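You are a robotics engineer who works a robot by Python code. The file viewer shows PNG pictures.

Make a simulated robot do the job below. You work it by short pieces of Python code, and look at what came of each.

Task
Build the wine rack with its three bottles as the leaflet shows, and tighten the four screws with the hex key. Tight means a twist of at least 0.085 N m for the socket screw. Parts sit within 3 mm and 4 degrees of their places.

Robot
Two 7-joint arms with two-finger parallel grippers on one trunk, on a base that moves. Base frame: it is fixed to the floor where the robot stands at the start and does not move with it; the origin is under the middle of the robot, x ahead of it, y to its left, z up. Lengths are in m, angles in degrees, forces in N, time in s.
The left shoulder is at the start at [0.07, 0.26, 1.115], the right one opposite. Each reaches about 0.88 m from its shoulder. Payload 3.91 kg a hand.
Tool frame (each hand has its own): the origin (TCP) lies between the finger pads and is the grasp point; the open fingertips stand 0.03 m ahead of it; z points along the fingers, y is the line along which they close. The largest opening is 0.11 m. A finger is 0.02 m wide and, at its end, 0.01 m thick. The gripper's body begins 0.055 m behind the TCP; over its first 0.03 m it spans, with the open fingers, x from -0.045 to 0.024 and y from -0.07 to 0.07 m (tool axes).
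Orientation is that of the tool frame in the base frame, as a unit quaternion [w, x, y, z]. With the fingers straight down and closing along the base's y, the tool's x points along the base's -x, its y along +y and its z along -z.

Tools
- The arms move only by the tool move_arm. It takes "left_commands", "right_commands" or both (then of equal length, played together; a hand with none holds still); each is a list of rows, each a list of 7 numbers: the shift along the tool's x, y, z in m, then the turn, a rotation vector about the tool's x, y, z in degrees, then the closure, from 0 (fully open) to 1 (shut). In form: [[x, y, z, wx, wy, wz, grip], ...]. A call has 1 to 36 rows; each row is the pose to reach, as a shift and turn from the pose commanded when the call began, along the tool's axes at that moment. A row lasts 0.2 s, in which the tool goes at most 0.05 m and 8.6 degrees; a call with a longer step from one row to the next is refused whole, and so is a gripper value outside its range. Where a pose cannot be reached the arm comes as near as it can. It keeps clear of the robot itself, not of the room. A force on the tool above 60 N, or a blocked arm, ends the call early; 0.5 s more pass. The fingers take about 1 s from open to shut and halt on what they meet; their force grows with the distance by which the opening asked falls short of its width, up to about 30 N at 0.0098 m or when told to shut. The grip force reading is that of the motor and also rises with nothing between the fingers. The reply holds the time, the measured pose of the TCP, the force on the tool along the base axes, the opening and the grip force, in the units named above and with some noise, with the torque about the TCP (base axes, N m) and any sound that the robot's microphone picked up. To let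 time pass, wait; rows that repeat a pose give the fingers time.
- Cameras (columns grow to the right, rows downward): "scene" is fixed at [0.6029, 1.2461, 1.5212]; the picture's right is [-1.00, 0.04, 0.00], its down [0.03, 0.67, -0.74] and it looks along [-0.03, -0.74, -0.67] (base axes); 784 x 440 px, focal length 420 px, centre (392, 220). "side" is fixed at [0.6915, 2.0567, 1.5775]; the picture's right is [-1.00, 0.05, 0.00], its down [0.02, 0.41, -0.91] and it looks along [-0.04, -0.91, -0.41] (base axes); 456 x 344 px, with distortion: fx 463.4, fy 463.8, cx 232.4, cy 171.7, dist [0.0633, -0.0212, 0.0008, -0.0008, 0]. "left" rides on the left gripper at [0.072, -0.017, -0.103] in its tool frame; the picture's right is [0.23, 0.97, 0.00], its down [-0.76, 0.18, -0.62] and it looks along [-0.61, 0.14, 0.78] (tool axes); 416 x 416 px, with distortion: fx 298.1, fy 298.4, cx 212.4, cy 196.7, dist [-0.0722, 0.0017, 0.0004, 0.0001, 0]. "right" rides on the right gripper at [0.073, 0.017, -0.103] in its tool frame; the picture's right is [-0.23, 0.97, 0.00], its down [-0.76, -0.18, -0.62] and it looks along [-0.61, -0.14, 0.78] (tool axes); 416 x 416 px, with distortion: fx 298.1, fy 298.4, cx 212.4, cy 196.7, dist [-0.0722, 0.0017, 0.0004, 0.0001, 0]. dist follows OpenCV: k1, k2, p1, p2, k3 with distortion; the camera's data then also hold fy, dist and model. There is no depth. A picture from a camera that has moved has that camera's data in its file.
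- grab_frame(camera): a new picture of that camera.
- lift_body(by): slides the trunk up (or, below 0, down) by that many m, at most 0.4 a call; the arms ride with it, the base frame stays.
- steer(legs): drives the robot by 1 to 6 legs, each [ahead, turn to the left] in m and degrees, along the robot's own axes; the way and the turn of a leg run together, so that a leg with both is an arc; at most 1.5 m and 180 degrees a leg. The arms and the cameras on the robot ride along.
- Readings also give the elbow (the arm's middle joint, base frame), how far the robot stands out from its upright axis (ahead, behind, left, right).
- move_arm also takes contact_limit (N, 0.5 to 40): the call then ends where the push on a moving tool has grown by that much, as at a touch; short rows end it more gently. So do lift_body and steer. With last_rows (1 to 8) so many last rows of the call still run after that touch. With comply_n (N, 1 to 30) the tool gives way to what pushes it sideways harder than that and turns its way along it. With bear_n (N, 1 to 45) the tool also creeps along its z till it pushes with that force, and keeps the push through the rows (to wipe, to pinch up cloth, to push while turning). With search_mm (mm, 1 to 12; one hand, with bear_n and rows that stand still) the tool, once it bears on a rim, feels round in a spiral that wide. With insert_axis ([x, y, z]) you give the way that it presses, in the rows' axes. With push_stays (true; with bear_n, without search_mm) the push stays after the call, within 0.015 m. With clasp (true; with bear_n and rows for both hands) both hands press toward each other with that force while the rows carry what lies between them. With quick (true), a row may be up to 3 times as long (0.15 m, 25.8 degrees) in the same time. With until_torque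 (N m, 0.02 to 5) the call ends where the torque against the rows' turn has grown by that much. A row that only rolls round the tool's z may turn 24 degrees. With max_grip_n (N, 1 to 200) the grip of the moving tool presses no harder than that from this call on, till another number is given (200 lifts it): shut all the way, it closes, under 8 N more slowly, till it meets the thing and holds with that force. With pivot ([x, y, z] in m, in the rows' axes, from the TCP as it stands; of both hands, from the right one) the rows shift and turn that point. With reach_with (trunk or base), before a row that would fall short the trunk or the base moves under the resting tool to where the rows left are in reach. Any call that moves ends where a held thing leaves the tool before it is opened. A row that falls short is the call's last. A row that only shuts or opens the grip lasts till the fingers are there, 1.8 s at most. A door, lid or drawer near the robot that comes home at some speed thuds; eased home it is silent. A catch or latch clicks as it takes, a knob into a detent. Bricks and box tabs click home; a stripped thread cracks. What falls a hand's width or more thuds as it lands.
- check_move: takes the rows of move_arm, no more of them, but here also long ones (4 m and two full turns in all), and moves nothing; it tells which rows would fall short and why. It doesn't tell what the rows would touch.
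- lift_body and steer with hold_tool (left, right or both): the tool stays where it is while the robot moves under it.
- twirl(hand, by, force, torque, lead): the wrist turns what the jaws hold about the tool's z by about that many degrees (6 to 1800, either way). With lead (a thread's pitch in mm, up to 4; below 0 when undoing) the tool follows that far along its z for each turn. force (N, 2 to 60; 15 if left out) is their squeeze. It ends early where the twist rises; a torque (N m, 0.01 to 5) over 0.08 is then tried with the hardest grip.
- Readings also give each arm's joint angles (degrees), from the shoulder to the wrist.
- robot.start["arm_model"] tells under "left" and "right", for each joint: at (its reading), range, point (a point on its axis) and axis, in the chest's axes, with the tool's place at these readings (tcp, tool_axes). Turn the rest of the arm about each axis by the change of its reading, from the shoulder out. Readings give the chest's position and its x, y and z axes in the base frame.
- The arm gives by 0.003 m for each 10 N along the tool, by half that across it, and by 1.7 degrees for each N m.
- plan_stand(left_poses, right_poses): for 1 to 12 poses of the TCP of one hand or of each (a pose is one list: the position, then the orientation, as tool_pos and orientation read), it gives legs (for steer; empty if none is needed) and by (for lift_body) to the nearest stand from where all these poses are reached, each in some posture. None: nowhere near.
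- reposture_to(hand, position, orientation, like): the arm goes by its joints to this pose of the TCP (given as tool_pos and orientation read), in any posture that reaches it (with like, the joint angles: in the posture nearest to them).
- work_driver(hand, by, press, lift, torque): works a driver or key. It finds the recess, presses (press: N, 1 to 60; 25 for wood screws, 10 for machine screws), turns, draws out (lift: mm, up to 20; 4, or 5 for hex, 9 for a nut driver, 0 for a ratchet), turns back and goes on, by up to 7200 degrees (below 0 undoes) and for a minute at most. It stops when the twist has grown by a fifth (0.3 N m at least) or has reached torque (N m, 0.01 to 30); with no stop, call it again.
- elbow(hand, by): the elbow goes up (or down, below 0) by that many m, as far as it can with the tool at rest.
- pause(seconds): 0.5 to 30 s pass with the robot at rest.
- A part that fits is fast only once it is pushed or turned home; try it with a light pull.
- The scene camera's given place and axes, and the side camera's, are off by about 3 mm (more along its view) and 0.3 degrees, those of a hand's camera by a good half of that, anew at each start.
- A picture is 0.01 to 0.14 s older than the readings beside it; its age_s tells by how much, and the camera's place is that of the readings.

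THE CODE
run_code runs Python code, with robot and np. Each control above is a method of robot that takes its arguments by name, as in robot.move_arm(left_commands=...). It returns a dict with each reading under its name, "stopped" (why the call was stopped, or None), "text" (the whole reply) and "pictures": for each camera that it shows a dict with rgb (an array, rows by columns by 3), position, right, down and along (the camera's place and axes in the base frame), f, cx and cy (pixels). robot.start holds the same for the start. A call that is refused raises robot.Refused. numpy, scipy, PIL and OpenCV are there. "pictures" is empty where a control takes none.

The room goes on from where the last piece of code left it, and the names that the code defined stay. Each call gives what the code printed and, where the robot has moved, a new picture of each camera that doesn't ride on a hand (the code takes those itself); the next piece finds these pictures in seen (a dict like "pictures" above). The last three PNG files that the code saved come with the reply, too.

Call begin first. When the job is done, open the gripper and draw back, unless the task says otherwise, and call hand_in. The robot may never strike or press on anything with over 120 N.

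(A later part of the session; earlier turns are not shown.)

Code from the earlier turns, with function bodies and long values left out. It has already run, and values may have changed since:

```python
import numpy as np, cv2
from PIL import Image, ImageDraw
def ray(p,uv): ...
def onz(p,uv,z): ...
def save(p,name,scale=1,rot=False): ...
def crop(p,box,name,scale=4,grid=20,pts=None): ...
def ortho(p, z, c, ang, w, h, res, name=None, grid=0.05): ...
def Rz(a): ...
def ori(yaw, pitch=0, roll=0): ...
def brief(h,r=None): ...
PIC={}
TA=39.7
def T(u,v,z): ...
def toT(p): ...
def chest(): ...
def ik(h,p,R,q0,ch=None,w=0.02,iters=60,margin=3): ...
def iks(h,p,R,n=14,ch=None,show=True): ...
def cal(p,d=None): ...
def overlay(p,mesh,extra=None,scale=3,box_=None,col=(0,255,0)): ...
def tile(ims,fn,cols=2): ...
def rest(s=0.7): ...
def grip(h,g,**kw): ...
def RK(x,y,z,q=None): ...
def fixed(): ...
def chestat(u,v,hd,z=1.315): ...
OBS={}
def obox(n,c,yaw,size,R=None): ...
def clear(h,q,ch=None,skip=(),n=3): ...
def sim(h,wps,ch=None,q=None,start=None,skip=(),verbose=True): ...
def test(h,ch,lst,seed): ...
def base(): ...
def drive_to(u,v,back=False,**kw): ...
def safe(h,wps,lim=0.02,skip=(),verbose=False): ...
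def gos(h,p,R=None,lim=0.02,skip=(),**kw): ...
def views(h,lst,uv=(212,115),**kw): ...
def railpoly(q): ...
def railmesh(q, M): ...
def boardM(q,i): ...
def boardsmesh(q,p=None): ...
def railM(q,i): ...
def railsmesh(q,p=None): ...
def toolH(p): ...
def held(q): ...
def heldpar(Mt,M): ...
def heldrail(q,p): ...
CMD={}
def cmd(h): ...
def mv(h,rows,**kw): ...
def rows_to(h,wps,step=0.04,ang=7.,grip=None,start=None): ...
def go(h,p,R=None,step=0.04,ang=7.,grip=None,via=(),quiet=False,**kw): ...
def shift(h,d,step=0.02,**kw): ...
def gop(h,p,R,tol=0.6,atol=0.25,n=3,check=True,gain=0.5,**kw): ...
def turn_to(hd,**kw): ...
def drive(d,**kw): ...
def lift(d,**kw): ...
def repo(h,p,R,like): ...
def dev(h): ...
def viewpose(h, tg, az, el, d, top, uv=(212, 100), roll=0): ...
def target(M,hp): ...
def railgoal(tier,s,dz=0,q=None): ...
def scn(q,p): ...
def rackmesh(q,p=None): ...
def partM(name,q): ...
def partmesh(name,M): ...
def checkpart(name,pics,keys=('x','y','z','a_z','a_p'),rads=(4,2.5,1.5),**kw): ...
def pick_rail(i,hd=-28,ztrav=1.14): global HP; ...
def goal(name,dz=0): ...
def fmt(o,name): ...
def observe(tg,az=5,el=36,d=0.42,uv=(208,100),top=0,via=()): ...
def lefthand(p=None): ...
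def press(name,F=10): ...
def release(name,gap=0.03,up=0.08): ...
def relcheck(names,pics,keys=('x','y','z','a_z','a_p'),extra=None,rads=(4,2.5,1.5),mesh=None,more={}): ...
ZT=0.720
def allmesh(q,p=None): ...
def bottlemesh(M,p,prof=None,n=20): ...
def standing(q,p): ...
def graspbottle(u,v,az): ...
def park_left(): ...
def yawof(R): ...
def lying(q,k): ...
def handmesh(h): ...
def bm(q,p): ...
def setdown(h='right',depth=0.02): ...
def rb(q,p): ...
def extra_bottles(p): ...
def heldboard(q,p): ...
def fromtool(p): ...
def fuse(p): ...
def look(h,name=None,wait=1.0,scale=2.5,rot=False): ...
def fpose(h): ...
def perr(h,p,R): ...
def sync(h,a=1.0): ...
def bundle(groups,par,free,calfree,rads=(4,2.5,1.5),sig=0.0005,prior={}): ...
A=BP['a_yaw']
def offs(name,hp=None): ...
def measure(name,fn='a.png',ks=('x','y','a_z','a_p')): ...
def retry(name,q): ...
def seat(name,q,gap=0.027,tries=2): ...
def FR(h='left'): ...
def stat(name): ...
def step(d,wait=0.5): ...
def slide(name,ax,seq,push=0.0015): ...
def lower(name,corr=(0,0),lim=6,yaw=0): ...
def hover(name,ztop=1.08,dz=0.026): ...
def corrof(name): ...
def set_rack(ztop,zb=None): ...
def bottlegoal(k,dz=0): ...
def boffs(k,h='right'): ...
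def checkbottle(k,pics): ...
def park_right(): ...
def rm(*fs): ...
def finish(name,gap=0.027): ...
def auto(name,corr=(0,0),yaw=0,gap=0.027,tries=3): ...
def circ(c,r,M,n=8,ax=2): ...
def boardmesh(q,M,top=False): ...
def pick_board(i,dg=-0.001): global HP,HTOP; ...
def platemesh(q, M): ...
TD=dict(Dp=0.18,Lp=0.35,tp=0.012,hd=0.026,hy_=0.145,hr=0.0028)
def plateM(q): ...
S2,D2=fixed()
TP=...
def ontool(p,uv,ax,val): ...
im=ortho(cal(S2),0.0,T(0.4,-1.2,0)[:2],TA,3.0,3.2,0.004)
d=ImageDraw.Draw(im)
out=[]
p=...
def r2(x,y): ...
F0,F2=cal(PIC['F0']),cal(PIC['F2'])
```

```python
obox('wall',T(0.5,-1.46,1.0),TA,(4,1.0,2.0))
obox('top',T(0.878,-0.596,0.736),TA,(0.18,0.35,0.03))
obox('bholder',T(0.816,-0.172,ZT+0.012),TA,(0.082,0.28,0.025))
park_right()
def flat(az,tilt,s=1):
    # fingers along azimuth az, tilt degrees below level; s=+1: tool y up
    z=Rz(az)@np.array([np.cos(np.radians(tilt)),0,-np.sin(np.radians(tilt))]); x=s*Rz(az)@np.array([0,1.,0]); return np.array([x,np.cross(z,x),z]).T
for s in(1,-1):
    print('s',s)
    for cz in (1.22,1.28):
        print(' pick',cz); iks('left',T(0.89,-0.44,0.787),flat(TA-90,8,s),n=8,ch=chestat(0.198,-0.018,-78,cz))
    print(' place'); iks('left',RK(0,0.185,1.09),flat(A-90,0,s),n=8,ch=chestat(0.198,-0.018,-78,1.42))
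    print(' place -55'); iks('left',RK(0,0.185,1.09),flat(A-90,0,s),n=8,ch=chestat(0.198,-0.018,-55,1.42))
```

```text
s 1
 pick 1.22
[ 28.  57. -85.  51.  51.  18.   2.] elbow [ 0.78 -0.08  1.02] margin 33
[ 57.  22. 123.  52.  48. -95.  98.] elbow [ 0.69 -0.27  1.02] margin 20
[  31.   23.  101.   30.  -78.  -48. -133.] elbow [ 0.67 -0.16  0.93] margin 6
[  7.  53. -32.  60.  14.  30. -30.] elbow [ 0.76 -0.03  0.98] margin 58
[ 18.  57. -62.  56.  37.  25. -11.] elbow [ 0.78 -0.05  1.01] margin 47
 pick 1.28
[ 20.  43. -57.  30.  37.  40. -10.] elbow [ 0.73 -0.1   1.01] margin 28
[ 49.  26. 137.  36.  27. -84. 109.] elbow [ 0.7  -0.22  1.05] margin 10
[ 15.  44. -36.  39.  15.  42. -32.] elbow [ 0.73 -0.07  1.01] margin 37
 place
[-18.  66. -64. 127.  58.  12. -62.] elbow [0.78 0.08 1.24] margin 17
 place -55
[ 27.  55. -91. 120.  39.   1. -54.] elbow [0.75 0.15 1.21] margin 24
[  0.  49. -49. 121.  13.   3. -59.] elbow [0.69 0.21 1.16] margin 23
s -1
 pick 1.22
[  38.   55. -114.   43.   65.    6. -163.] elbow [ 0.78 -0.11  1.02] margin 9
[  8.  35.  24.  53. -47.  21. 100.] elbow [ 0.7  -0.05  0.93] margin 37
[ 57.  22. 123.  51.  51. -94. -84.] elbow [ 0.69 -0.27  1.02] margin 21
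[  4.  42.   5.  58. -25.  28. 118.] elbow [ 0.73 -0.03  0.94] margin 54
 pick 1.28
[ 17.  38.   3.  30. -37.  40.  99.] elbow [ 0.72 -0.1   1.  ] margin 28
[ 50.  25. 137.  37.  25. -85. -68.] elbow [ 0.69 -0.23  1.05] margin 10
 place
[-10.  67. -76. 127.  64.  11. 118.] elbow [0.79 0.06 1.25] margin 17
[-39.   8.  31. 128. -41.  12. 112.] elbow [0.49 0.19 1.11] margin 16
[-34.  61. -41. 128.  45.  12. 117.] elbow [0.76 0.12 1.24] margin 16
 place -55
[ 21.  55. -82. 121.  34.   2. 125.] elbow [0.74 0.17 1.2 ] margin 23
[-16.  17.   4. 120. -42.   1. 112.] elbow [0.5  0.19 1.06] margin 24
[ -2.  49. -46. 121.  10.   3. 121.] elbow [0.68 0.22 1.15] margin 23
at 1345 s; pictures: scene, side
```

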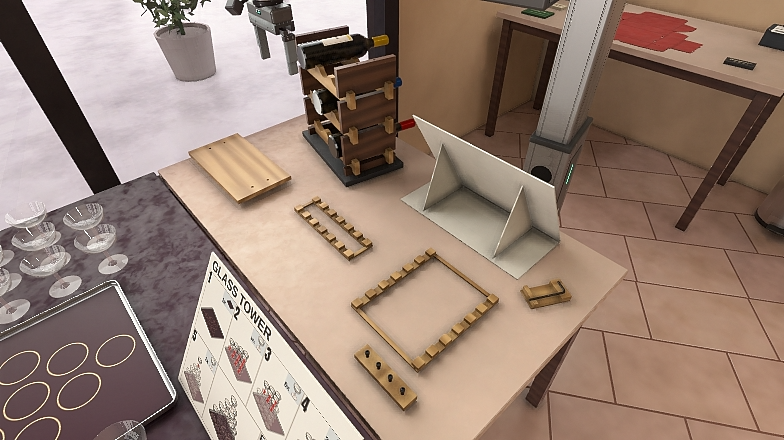

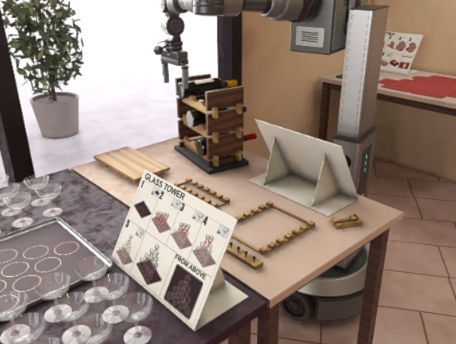

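```python
import inspect
print(base()); brief('left'); brief('right')
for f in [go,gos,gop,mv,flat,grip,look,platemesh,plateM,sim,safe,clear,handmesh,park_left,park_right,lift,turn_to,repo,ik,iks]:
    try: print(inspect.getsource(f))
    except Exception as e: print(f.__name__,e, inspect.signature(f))
print(TP,TD)
print(list(OBS.keys()))
```

```text
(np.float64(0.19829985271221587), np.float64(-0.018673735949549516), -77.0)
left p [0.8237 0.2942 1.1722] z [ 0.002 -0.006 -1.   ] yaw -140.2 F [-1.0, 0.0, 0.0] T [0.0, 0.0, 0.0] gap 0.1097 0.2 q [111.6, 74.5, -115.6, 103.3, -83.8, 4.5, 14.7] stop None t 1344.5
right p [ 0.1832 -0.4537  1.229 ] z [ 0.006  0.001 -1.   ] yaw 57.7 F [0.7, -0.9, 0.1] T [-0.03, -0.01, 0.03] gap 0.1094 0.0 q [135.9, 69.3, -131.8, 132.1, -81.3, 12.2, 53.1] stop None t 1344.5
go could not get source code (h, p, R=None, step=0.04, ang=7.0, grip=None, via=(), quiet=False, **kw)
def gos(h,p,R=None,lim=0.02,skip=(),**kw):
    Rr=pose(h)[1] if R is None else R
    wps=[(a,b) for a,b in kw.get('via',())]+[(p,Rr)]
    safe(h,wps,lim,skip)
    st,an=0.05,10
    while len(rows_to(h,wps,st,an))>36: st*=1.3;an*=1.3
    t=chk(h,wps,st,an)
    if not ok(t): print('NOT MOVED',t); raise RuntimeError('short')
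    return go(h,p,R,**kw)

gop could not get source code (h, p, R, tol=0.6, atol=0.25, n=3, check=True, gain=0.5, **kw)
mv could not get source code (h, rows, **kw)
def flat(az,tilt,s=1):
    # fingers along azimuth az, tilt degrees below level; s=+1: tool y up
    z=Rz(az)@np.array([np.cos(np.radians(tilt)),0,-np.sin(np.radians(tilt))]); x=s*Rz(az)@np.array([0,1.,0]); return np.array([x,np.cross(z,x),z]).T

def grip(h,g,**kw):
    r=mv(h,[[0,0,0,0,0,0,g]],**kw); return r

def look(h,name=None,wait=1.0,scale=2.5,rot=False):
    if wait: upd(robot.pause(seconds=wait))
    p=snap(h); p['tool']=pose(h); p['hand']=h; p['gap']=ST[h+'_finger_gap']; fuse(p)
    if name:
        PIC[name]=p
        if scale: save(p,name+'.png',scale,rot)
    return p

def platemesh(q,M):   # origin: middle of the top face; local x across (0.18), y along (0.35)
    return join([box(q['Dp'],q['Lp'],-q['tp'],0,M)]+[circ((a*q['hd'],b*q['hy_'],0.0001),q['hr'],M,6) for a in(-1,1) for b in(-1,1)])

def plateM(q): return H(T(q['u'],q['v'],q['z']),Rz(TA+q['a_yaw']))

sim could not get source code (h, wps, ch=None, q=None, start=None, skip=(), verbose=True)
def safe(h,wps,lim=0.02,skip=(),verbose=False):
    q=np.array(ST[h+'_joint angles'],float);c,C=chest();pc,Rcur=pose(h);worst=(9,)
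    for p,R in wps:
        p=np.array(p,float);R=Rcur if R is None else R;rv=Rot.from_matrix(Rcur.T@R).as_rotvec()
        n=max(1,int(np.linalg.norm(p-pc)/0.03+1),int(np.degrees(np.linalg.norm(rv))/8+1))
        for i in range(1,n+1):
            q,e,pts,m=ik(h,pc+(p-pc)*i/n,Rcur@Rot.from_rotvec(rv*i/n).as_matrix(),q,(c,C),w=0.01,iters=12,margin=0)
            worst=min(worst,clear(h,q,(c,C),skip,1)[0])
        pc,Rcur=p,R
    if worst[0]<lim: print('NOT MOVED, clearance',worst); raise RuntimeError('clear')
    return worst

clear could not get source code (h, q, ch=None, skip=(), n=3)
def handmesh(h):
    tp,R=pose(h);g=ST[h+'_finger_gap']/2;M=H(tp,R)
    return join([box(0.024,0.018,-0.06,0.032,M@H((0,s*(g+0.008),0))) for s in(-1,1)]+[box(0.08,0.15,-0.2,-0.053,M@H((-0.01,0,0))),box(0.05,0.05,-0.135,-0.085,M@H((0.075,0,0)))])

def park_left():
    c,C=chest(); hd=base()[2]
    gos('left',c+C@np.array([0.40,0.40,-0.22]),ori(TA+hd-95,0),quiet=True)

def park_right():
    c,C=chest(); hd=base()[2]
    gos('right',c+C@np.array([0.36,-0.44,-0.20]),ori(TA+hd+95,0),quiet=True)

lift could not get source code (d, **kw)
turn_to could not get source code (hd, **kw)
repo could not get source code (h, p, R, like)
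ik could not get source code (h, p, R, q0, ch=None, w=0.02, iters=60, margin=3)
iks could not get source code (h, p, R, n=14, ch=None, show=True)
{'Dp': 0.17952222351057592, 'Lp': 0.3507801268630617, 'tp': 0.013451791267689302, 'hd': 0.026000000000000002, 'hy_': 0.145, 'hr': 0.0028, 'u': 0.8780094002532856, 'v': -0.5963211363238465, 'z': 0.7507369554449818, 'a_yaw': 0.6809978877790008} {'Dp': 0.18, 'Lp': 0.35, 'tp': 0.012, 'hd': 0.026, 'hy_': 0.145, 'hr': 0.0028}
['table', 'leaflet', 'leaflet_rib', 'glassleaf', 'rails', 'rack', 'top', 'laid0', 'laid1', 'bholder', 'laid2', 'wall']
at 1345 s; pictures: none, as the robot has not moved
```

```python
s_,d_=fixed()
save(s_,'scene.png',2); save(d_,'side.png',2.5)
for k in OBS: print(k, type(OBS[k]), (OBS[k] if not hasattr(OBS[k],'shape') or OBS[k].size<20 else OBS[k].shape))
```

```text
table <class 'function'> <function obox.<locals>.<lambda> at 0x7fa9f67c9440>
leaflet <class 'function'> <function obox.<locals>.<lambda> at 0x7fa9f67c9a80>
leaflet_rib <class 'function'> <function obox.<locals>.<lambda> at 0x7fa9f67c94e0>
glassleaf <class 'function'> <function obox.<locals>.<lambda> at 0x7fa9f67c96c0>
rails <class 'function'> <function obox.<locals>.<lambda> at 0x7fa9f7077b00>
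rack <class 'function'> <function set_rack.<locals>.<lambda> at 0x7fa9f67cbe20>
top <class 'function'> <function obox.<locals>.<lambda> at 0x7fa9f678bb00>
laid0 <class 'function'> <function obottle.<locals>.<lambda> at 0x7fa9f67afba0>
laid1 <class 'function'> <function obottle.<locals>.<lambda> at 0x7fa9f67fce00>
bholder <class 'function'> <function obox.<locals>.<lambda> at 0x7fa9f678b920>
laid2 <class 'function'> <function obottle.<locals>.<lambda> at 0x7fa9f67ffe20>
wall <class 'function'> <function obox.<locals>.<lambda> at 0x7fa9f678b4c0>
at 1345 s; pictures: scene.png, side.png
```

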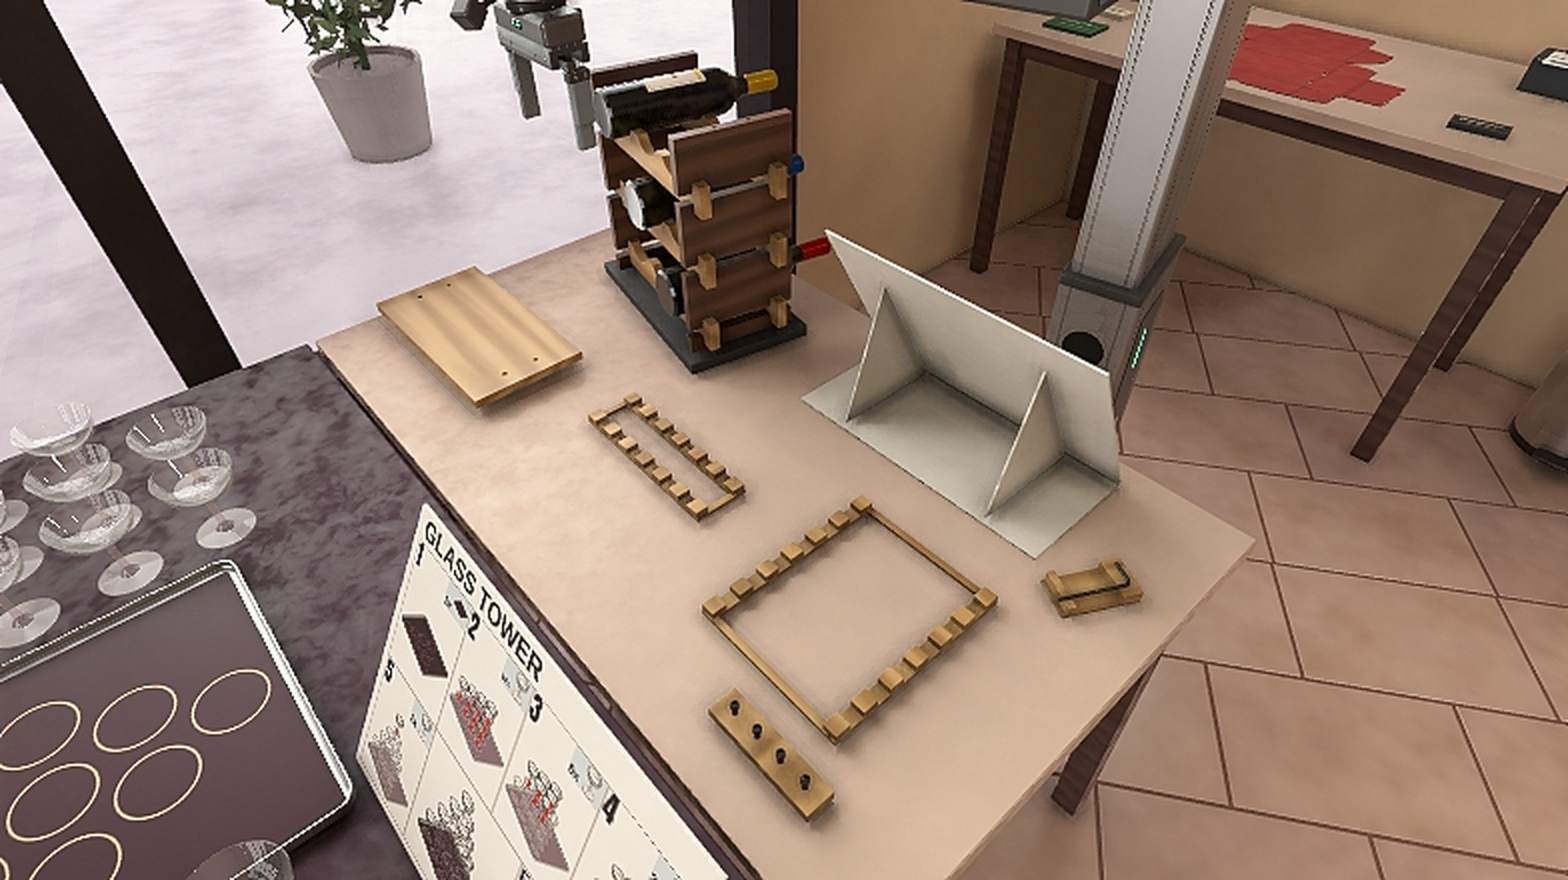

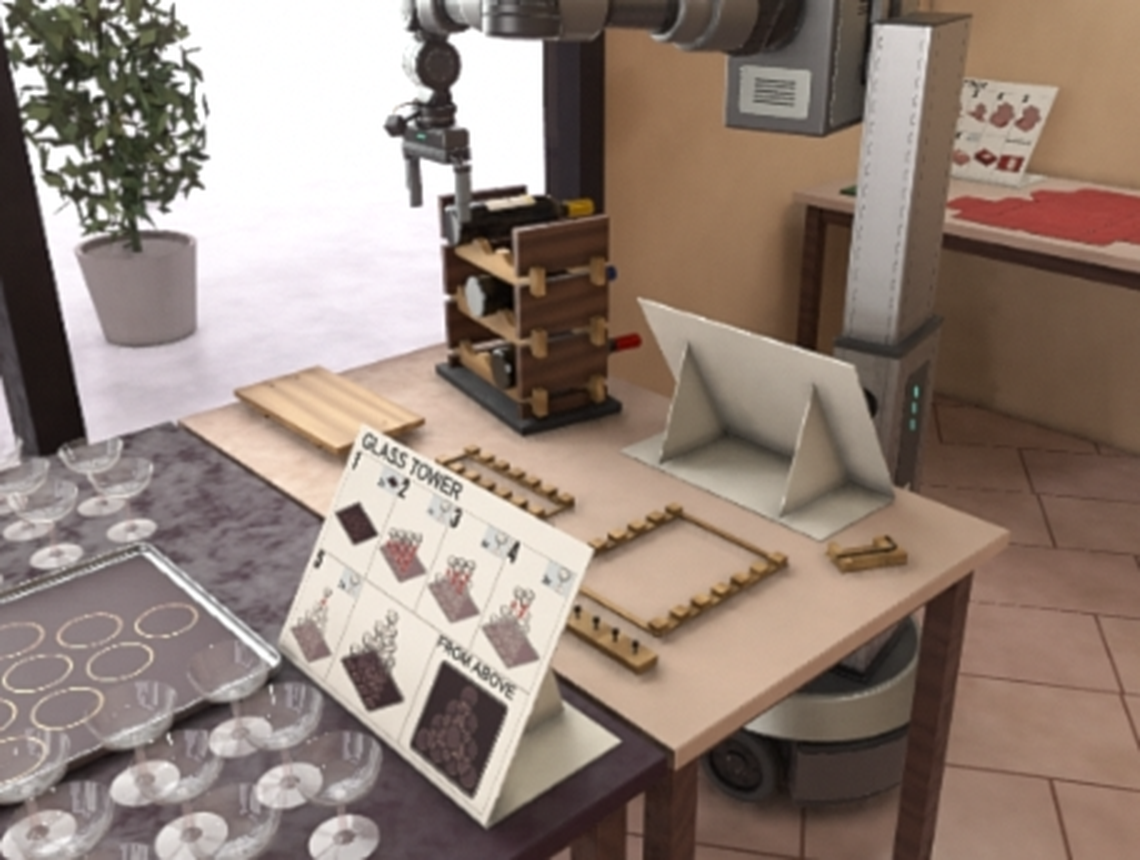

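```python
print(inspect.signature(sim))
c,C=chest(); print(toT(c),c)
Rp=flat(TA-95,9,1)
Pf=T(0.895,-0.436,0.790); Ppre=Pf-0.052*np.array([Rp[0,2],Rp[1,2],0])/np.hypot(Rp[0,2],Rp[1,2])
print(toT(Ppre))
w1=[(T(0.88,-0.33,1.15),flat(TA-92,50,1)),(T(0.90,-0.37,1.12),flat(TA-95,15,1))]
r=sim('left',w1)
print(r if not isinstance(r,tuple) else r)
```

```text
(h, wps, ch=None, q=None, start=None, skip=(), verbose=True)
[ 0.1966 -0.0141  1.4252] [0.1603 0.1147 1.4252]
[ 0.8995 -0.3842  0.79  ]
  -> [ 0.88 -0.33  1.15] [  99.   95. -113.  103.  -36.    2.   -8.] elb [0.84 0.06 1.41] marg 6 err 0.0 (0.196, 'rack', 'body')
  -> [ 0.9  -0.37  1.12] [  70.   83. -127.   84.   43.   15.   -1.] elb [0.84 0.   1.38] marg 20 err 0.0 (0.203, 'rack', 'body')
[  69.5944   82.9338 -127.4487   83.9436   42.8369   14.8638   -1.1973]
at 1345 s; pictures: none, as the robot has not moved
```

```python
q1=r
b=base()
for zc in (1.30,1.26,1.22):
    print('chest',zc)
    ch=(np.array([c[0],c[1],zc]),C); dz=np.array([0,0,zc-c[2]])
    w2=[(Ppre+[0,0,0.10],Rp),(Ppre,Rp),(Pf,Rp),(Pf+[0,0,0.05],flat(TA-95,0,1)),(Pf+[0,0,0.18],flat(TA-95,0,1))]
    q2=sim('left',w2,ch=ch,q=q1,start=(w1[-1][0]+dz,w1[-1][1]),skip=('top',))
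    if zc==1.26: qq=q2
print('carry')
zc=1.42; ch=(np.array([c[0],c[1],zc]),C)
w3=[(Pf+[0,0,0.36],flat(TA-95,0,1)),(RK(0.017,0.185,1.15),flat(A-95,0,1)),(RK(0.017,0.185,1.088),flat(A-95,0,1)),(RK(0.02,0.25,1.088),flat(A-95,0,1))]
q3=sim('left',w3,ch=ch,q=qq,start=(Pf+[0,0,0.34],flat(TA-95,0,1)),skip=('top',))
```

```text
chest 1.3
  -> [ 0.9   -0.384  0.89 ] [  36.   62. -110.   50.   66.   15.   14.] elb [ 0.8  -0.06  1.13] marg 18 err 0.0 (0.087, 'bholder', 'body')
  -> [ 0.9   -0.384  0.79 ] [ 21.  39. -48.  15.  30.  61. -16.] elb [ 0.71 -0.1   1.02] marg 13 err 0.0 (0.002, 'bholder', 'body')
  -> [ 0.895 -0.436  0.79 ] [ 29.  37. -39.  11.   0.  62. -44.] elb [ 0.71 -0.15  1.04] marg 9 err 0.002 (0.003, 'bholder', 'body')
  -> [ 0.895 -0.436  0.84 ] [ 19.  42. -29.  32.   5.  57. -41.] elb [ 0.73 -0.09  1.03] marg 22 err 0.0 (0.017, 'bholder', 'body')
  -> [ 0.895 -0.436  0.97 ] [  3.  58. -18.  71.   7.  33. -31.] elb [0.78 0.01 1.09] marg 42 err 0.0 (0.054, 'bholder', 'body')
chest 1.26
  -> [ 0.9   -0.384  0.89 ] [  45.   69. -116.   63.   63.   14.    9.] elb [ 0.82 -0.05  1.14] marg 21 err 0.0 (0.087, 'bholder', 'body')
  -> [ 0.9   -0.384  0.79 ] [ 22.  45. -77.  20.  61.  40.  15.] elb [ 0.73 -0.08  0.99] marg 17 err 0.0 (0.002, 'bholder', 'body')
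  -> [ 0.895 -0.436  0.79 ] [ 27.  42. -71.  19.  48.  45.   5.] elb [ 0.72 -0.11  1.  ] marg 17 err 0.0 (0.003, 'bholder', 'body')
  -> [ 0.895 -0.436  0.84 ] [ 26.  46. -71.  28.  57.  40.   9.] elb [ 0.74 -0.1   1.01] marg 22 err 0.0 (0.017, 'bholder', 'body')
  -> [ 0.895 -0.436  0.97 ] [ 40.  72. -90.  72.  50.  18.   0.] elb [ 0.83 -0.03  1.15] marg 24 err 0.0 (0.054, 'bholder', 'body')
chest 1.22
  -> [ 0.9   -0.384  0.89 ] [  57.   74. -125.   72.   59.   13.    6.] elb [ 0.84 -0.04  1.14] marg 22 err 0.0 (0.087, 'bholder', 'body')
  -> [ 0.9   -0.384  0.79 ] [  31.   57. -105.   41.   67.   18.   17.] elb [ 0.79 -0.06  1.02] marg 17 err 0.0 (0.002, 'bholder', 'body')
  -> [ 0.895 -0.436  0.79 ] [  35.   53. -101.   37.   60.   22.   16.] elb [ 0.77 -0.09  1.01] marg 21 err 0.0 (0.003, 'bholder', 'body')
  -> [ 0.895 -0.436  0.84 ] [ 34.  56. -95.  42.  65.  21.  14.] elb [ 0.78 -0.08  1.02] marg 19 err 0.0 (0.017, 'bholder', 'body')
  -> [ 0.895 -0.436  0.97 ] [ 49.  77. -98.  79.  48.  16.   0.] elb [ 0.84 -0.02  1.14] marg 21 err 0.0 (0.054, 'bholder', 'body')
carry
  -> [ 0.895 -0.436  1.15 ] [ 41.  75. -89.  76.  48.  18.  -1.] elb [ 0.83 -0.03  1.32] marg 36 err 0.0 (0.2, 'rack', 'body')
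  -> [ 0.59  -0.269  1.15 ] [ 12.  78. -96. 135.  64.  11. -57.] elb [0.83 0.04 1.32] marg 9 err 0.0 (0.052, 'rack', 'body')
  -> [ 0.59  -0.269  1.088] [  8.  71. -93. 123.  65.  14. -53.] elb [0.81 0.04 1.27] marg 13 err 0.0 (0.037, 'leaflet', 'body')
  -> [ 0.606 -0.206  1.088] [ -4.  75. -92. 122.  71.  23. -53.] elb [0.81 0.07 1.29] marg 13 err 0.0 (0.034, 'leaflet', 'body')
at 1345 s; pictures: none, as the robot has not moved
```

```python
gos('left',w1[1][0],w1[1][1],via=[w1[0]],quiet=True); brief('left')
lift(-0.19); CMD.clear() if False else None
brief('left'); print(chest()[0]); print(dev('left'))
```

```text
left p [0.9288 0.2898 1.1198] z [ 0.551 -0.793 -0.259] yaw -144.7 F [0.5, 0.2, 0.4] T [-0.01, 0.03, -0.02] gap 0.1097 0.1 q [74.8, 83.1, -133.2, 84.5, 43.5, 14.5, -0.7] stop None t 1347.6
chest z 1.2314 None
left p [0.9287 0.29   0.9283] z [ 0.551 -0.793 -0.259] yaw -144.7 F [0.1, -1.0, -0.5] T [-0.02, 0.02, 0.01] gap 0.1097 0.0 q [74.3, 83.1, -132.7, 84.6, 43.5, 14.4, -0.9] stop None t 1351.6
[0.1624 0.1136 1.2314]
meas-cmd [ 0.36 -0.09  0.1 ] [-0.03  0.03  0.03]
None
at 1352 s; pictures: scene, side
```

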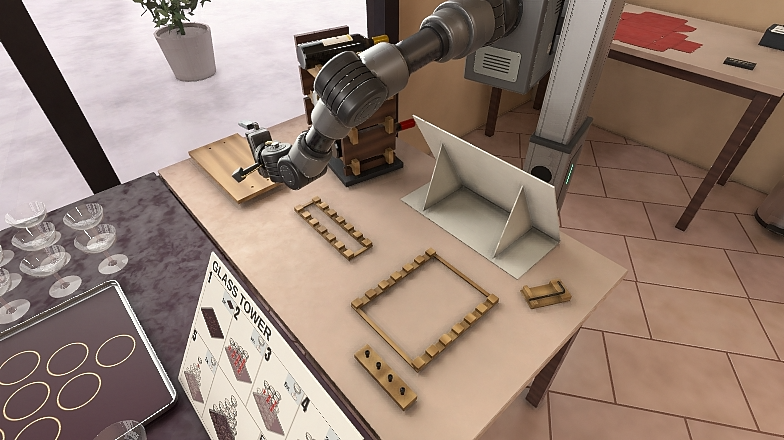

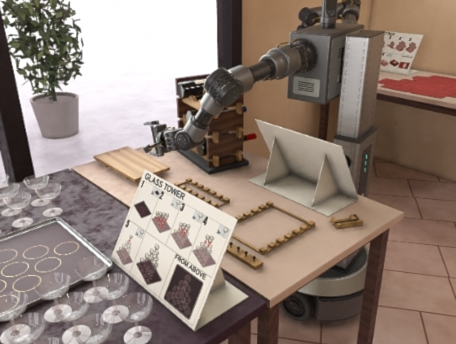

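```python
gos('left',Ppre+[0,0,0.025],Rp,via=[(Ppre+[0,0,0.10],Rp)],lim=0.01,skip=('top',),quiet=True,step=0.02); rest(); brief('left')
p=look('left','P0',scale=0)
overlay(p,platemesh(TP,plateM(TP)),scale=2.5).save('a.png')
s_,d_=fixed(); crop(s_,(170,100,400,270),'b.png',5,grid=0) if False else Image.fromarray(s_['rgb'][100:270,170:400]).resize((1150,850),Image.LANCZOS).save('b.png')
print(toT(p['tool'][0]),perr('left',Ppre+[0,0,0.025],Rp))
```

```text
left p [0.9397 0.2793 0.8134] z [ 0.561 -0.813 -0.156] yaw -146.4 F [0.5, -0.5, 0.3] T [0.01, 0.01, 0.02] gap 0.1097 0.1 q [35.7, 60.0, -111.8, 45.7, 68.1, 14.7, 16.7] stop None t 1354.2
[ 0.9016 -0.3854  0.813 ] (array([-2.348 , -0.3681,  1.9824]), array([-0.0782,  0.1563,  0.1068]))
at 1355 s; pictures: scene, side, a.png, b.png
```

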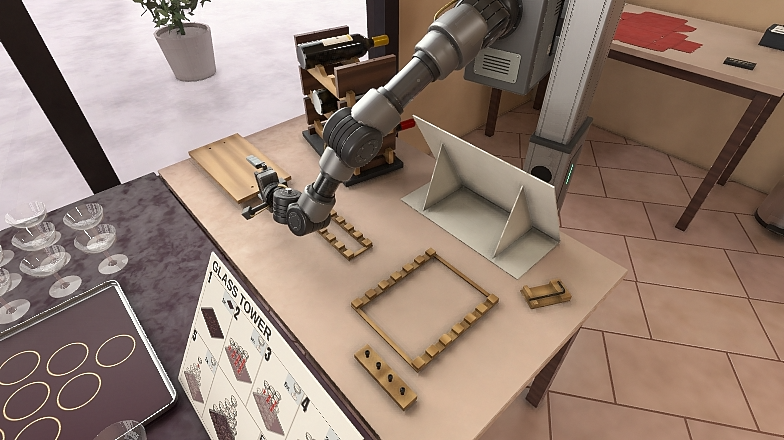

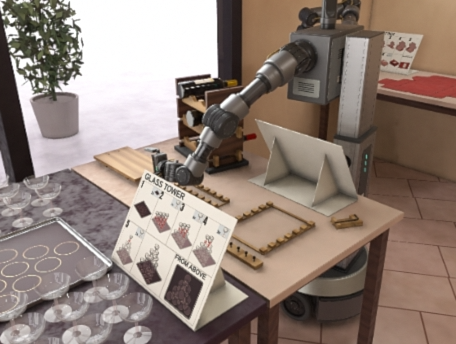

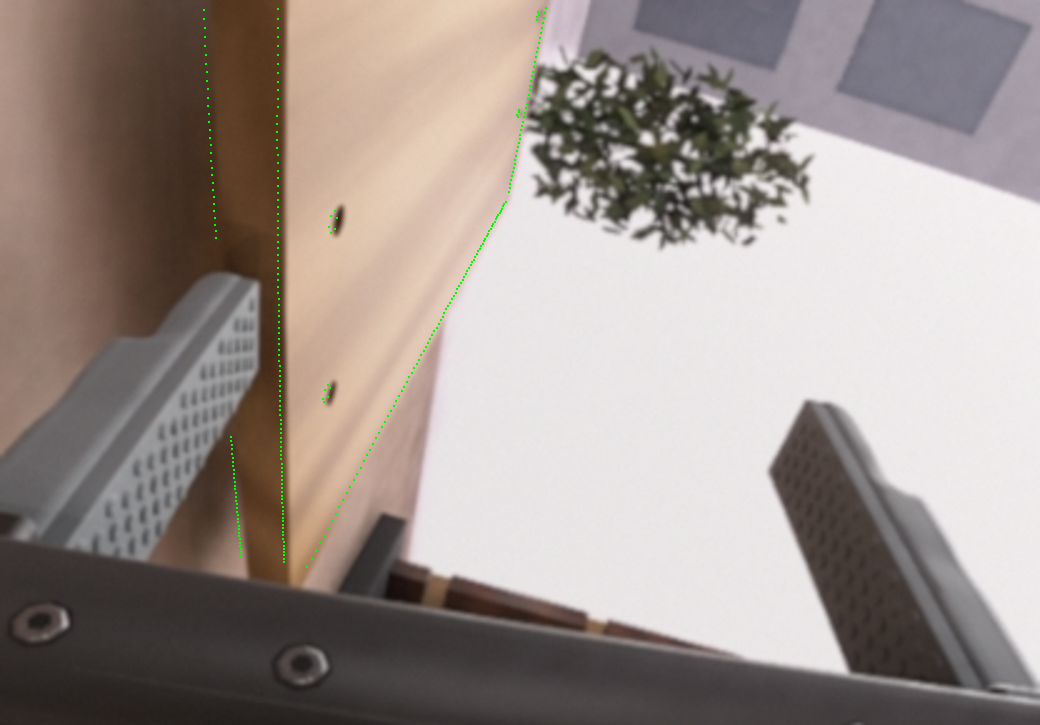

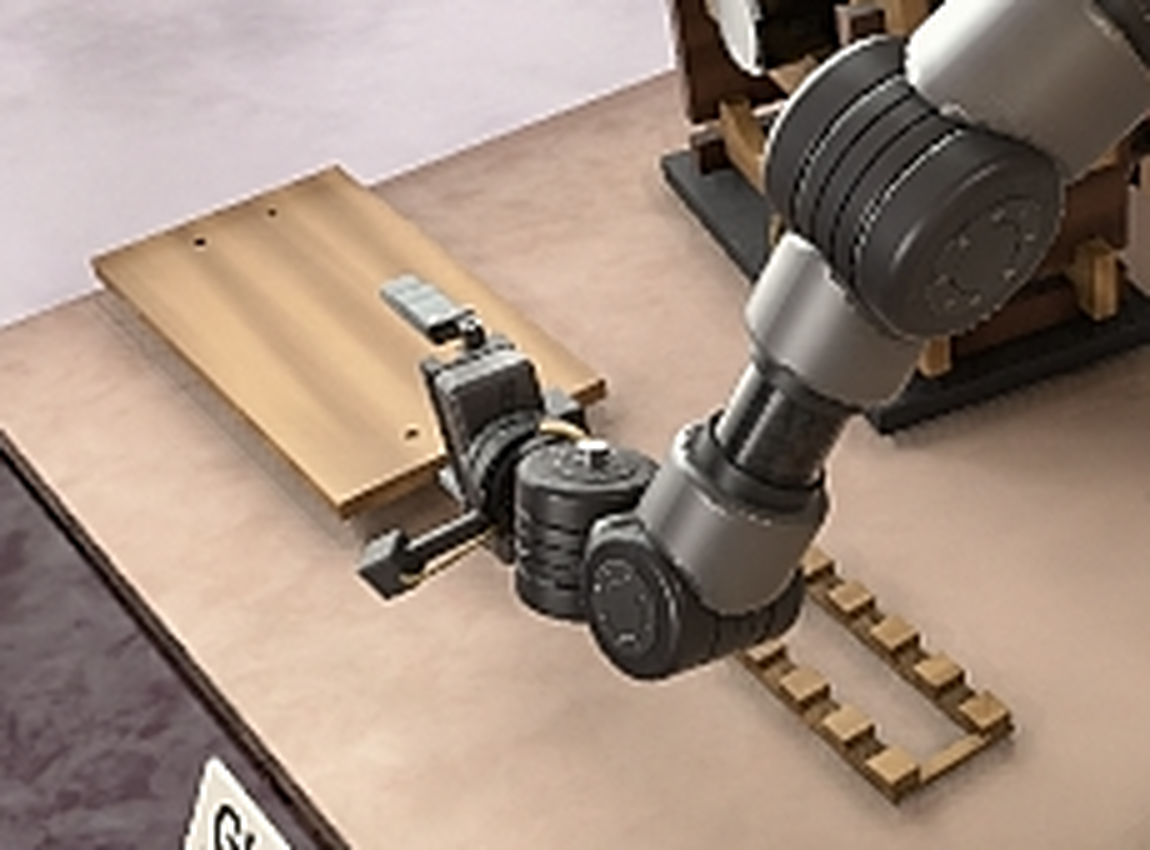

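```python
sync('left')
go('left',Ppre+[0,0,0.008]+Rz(TA)@np.array([0,0.002,0]),Rp,step=0.005,contact_limit=4,quiet=True); rest(); brief('left')
r=shift('left',[0,0,-0.012],step=0.001,contact_limit=3,quiet=True); print(r['stopped']); brief('left'); rest(); brief('left')
p=look('left','P1',scale=0); print(toT(p['tool'][0]))
overlay(p,platemesh(TP,plateM(TP)),scale=2.5).save('a.png')
```

```text
left p [0.935  0.281  0.8005] z [ 0.561 -0.813 -0.156] yaw -146.4 F [-0.4, -0.1, 0.9] T [-0.04, -0.01, 0.02] gap 0.1097 0.1 q [32.7, 57.8, -109.6, 41.5, 69.1, 15.4, 18.1] stop None t 1357.3
left p [0.9353 0.2817 0.7887] z [ 0.561 -0.813 -0.156] yaw -146.4 F [0.3, -0.1, 0.7] T [-0.03, -0.07, -0.03] gap 0.1093 0.1 q [29.6, 54.0, -106.8, 33.4, 70.4, 17.2, 21.8] stop stopped in row 12 (left hand): the force on the tool changed by as much as was asked; the commanded pose now lies on the row's line, as far along as the tool got t 1360.7
stopped in row 12 (left hand): the force on the tool changed by as much as was asked; the commanded pose now lies on the row's line, as far along as the tool got
left p [0.9353 0.2817 0.7887] z [ 0.561 -0.813 -0.156] yaw -146.4 F [0.3, -0.1, 0.7] T [-0.03, -0.07, -0.03] gap 0.1093 0.1 q [29.6, 54.0, -106.8, 33.4, 70.4, 17.2, 21.8] stop stopped in row 12 (left hand): the force on the tool changed by as much as was asked; the commanded pose now lies on the row's line, as far along as the tool got t 1360.7
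left p [0.9352 0.2817 0.7887] z [ 0.561 -0.813 -0.156] yaw -146.4 F [-0.1, 0.7, 0.6] T [-0.02, -0.05, -0.01] gap 0.1093 0.1 q [29.6, 54.0, -106.8, 33.4, 70.5, 17.2, 21.8] stop None t 1361.4
[ 0.899  -0.3812  0.7887]
at 1362 s; pictures: scene, side, a.png
```

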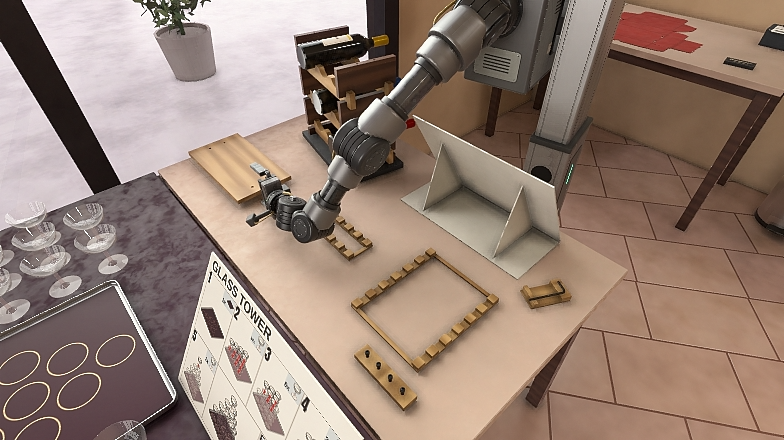

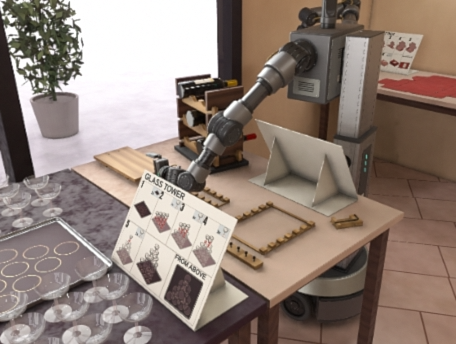

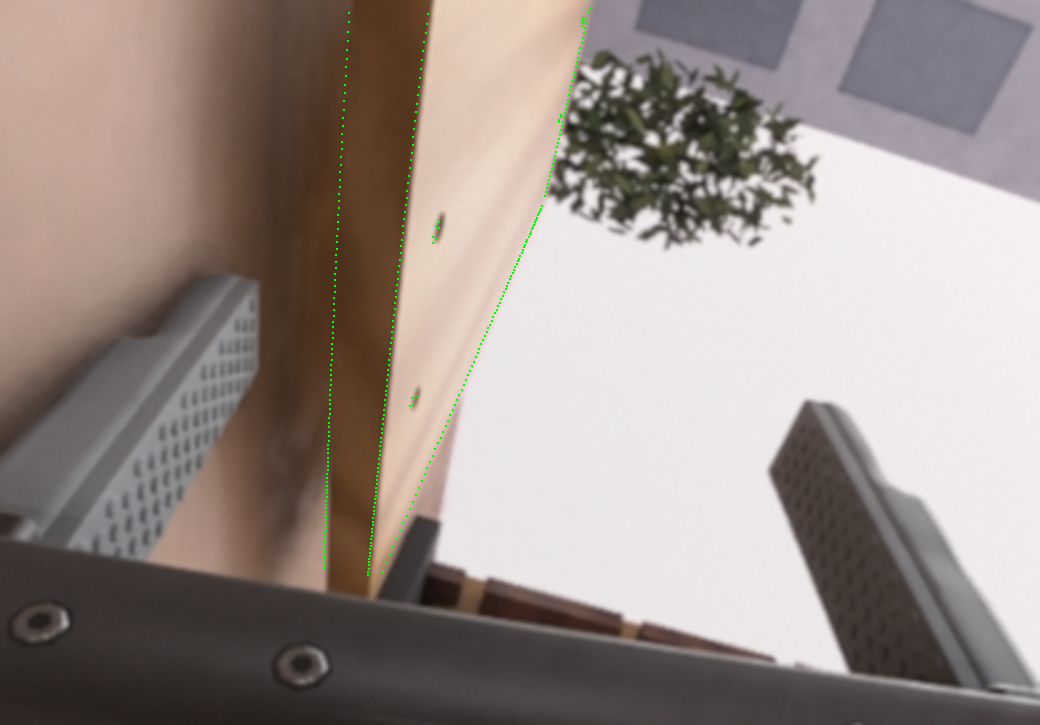

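```python
fw=np.array([Rp[0,2],Rp[1,2],0]);fw/=np.linalg.norm(fw)
shift('left',[0,0,0.001],quiet=True)
r=shift('left',fw*0.059,step=0.004,contact_limit=4,quiet=True); print(r['stopped']); rest(); brief('left')
p=look('left','P2',scale=0); print(toT(p['tool'][0]))
overlay(p,platemesh(TP,plateM(TP)),scale=2.5).save('a.png')
```

```text
None
left p [0.9692 0.2318 0.7896] z [ 0.561 -0.813 -0.156] yaw -146.4 F [-1.1, -0.8, 0.0] T [-0.02, 0.0, 0.02] gap 0.1096 0.3 q [33.7, 48.2, -102.9, 26.8, 63.4, 21.7, 21.8] stop None t 1367.1
[ 0.8929 -0.4411  0.7898]
at 1368 s; pictures: scene, side, a.png
```

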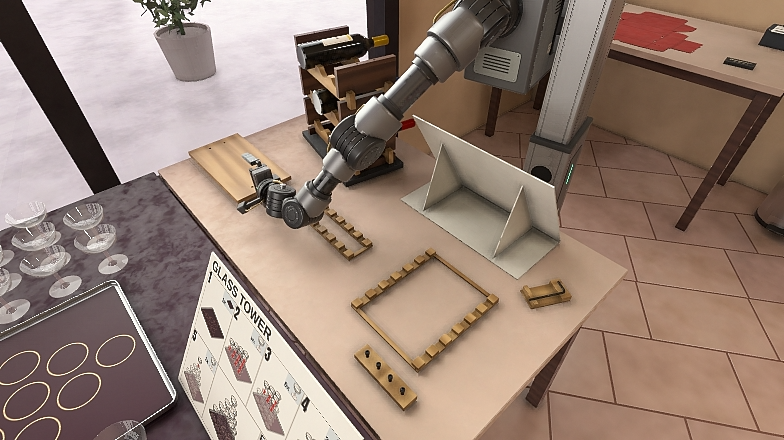

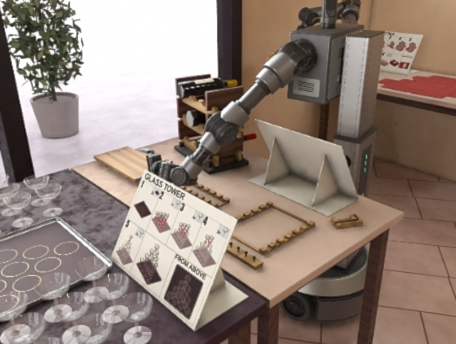

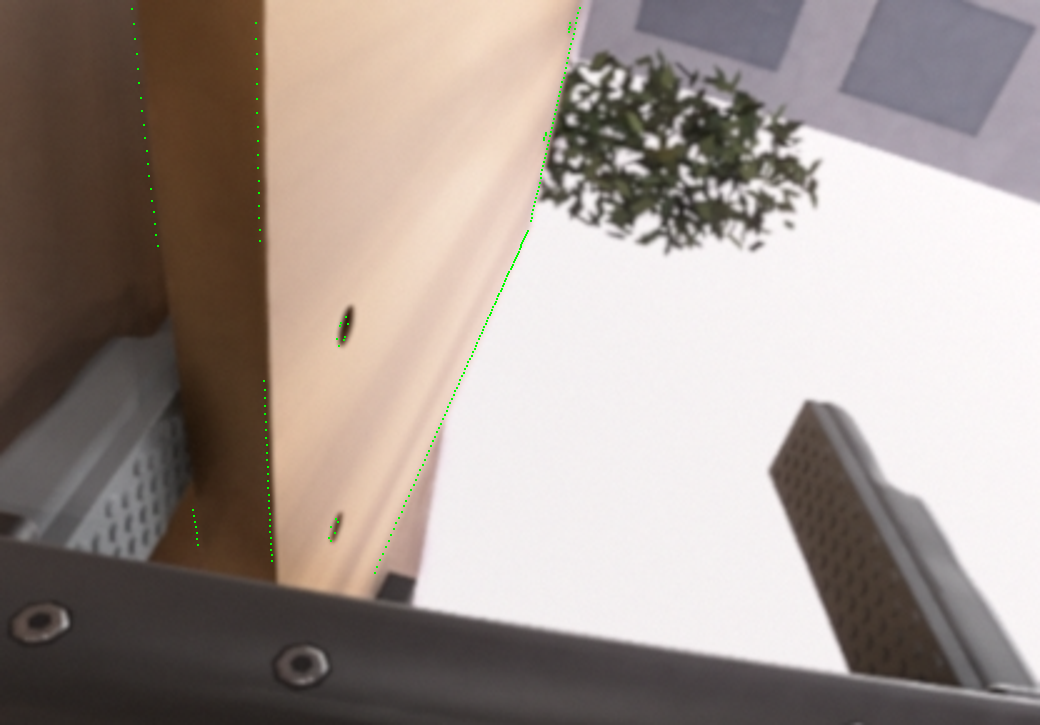

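```python
rows=[[0,0,0,0,0,0,g] for g in np.linspace(0.04,0.8,20)]
r=mv('left',rows,max_grip_n=200); print(r['stopped']); rest(); brief('left')
p=look('left','P3',scale=2.0)
```

```text
None
left p [0.9691 0.2322 0.7894] z [ 0.564 -0.811 -0.156] yaw -144.6 F [-0.3, -0.5, -2.7] T [-0.01, 0.01, -0.01] gap 0.0226 0.7 q [33.9, 48.5, -103.5, 27.5, 63.4, 21.1, 21.9] stop None t 1375.1
at 1376 s; pictures: scene, side, P3.png
```

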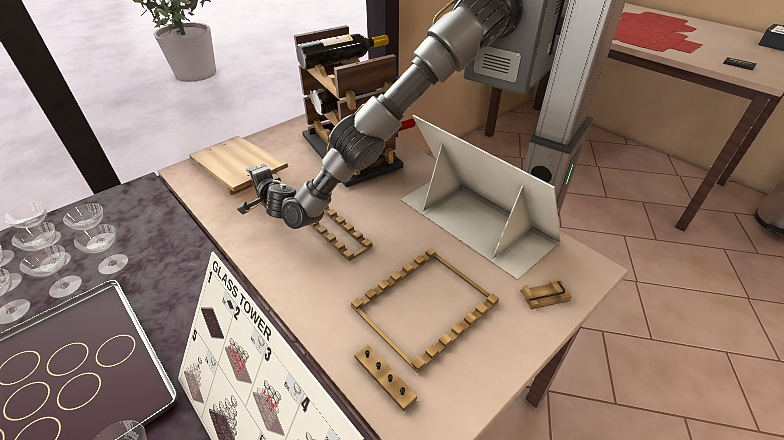

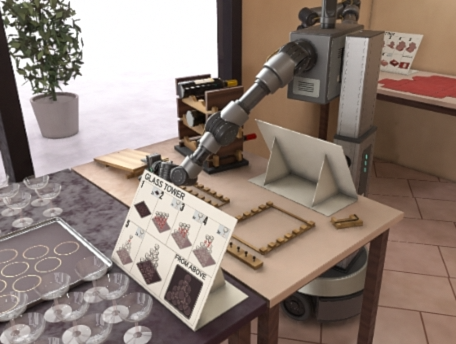

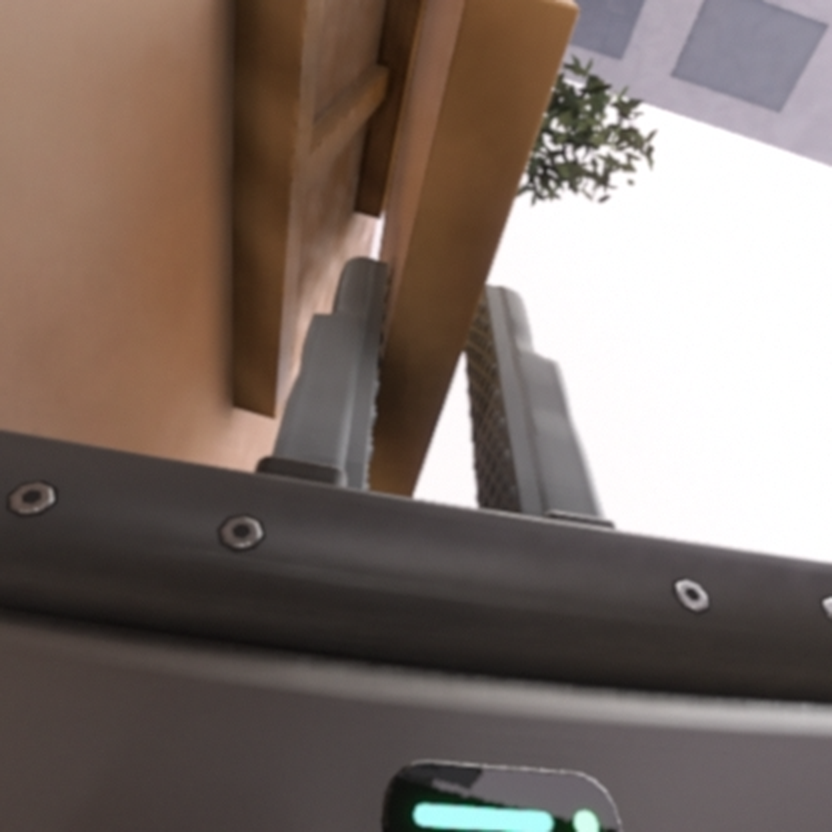

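```python
rows=[[0,0,0,0,0,0,g] for g in [0.83,0.86,0.89,0.92,0.96,1,1,1]]
r=mv('left',rows); print(r['stopped']); rest(); brief('left')
p=look('left','P4',scale=2.0)
for i in range(3):
    r=shift('left',[0,0,0.006],step=0.002,quiet=True); rest(); brief('left')
p=look('left','P5',scale=2.0)
```

```text
None
left p [0.9683 0.2323 0.789 ] z [ 0.563 -0.809 -0.17 ] yaw -143.2 F [0.1, 0.0, -1.1] T [0.22, 0.33, 0.02] gap 0.014 30.5 q [34.9, 49.5, -105.6, 29.4, 63.0, 19.8, 21.7] stop None t 1380.2
left p [0.9695 0.2335 0.795 ] z [ 0.558 -0.809 -0.184] yaw -144.4 F [-0.6, 0.2, -5.6] T [0.7, 0.54, 0.04] gap 0.014 30.2 q [37.5, 52.1, -109.5, 34.8, 62.1, 17.2, 19.9] stop None t 1382.9
left p [0.9689 0.2316 0.7997] z [ 0.559 -0.808 -0.186] yaw -145.0 F [0.4, -0.6, -5.7] T [0.8, 0.56, -0.02] gap 0.0141 30.6 q [39.1, 53.6, -111.2, 38.1, 61.6, 16.0, 18.7] stop None t 1384.5
left p [0.9701 0.2326 0.8063] z [ 0.561 -0.812 -0.158] yaw -143.9 F [0.4, 0.0, -5.5] T [0.8, 0.54, 0.02] gap 0.0141 30.3 q [38.5, 53.6, -110.0, 37.9, 63.0, 16.2, 18.9] stop None t 1386.2
at 1387 s; pictures: scene, side, P4.png, P5.png
```

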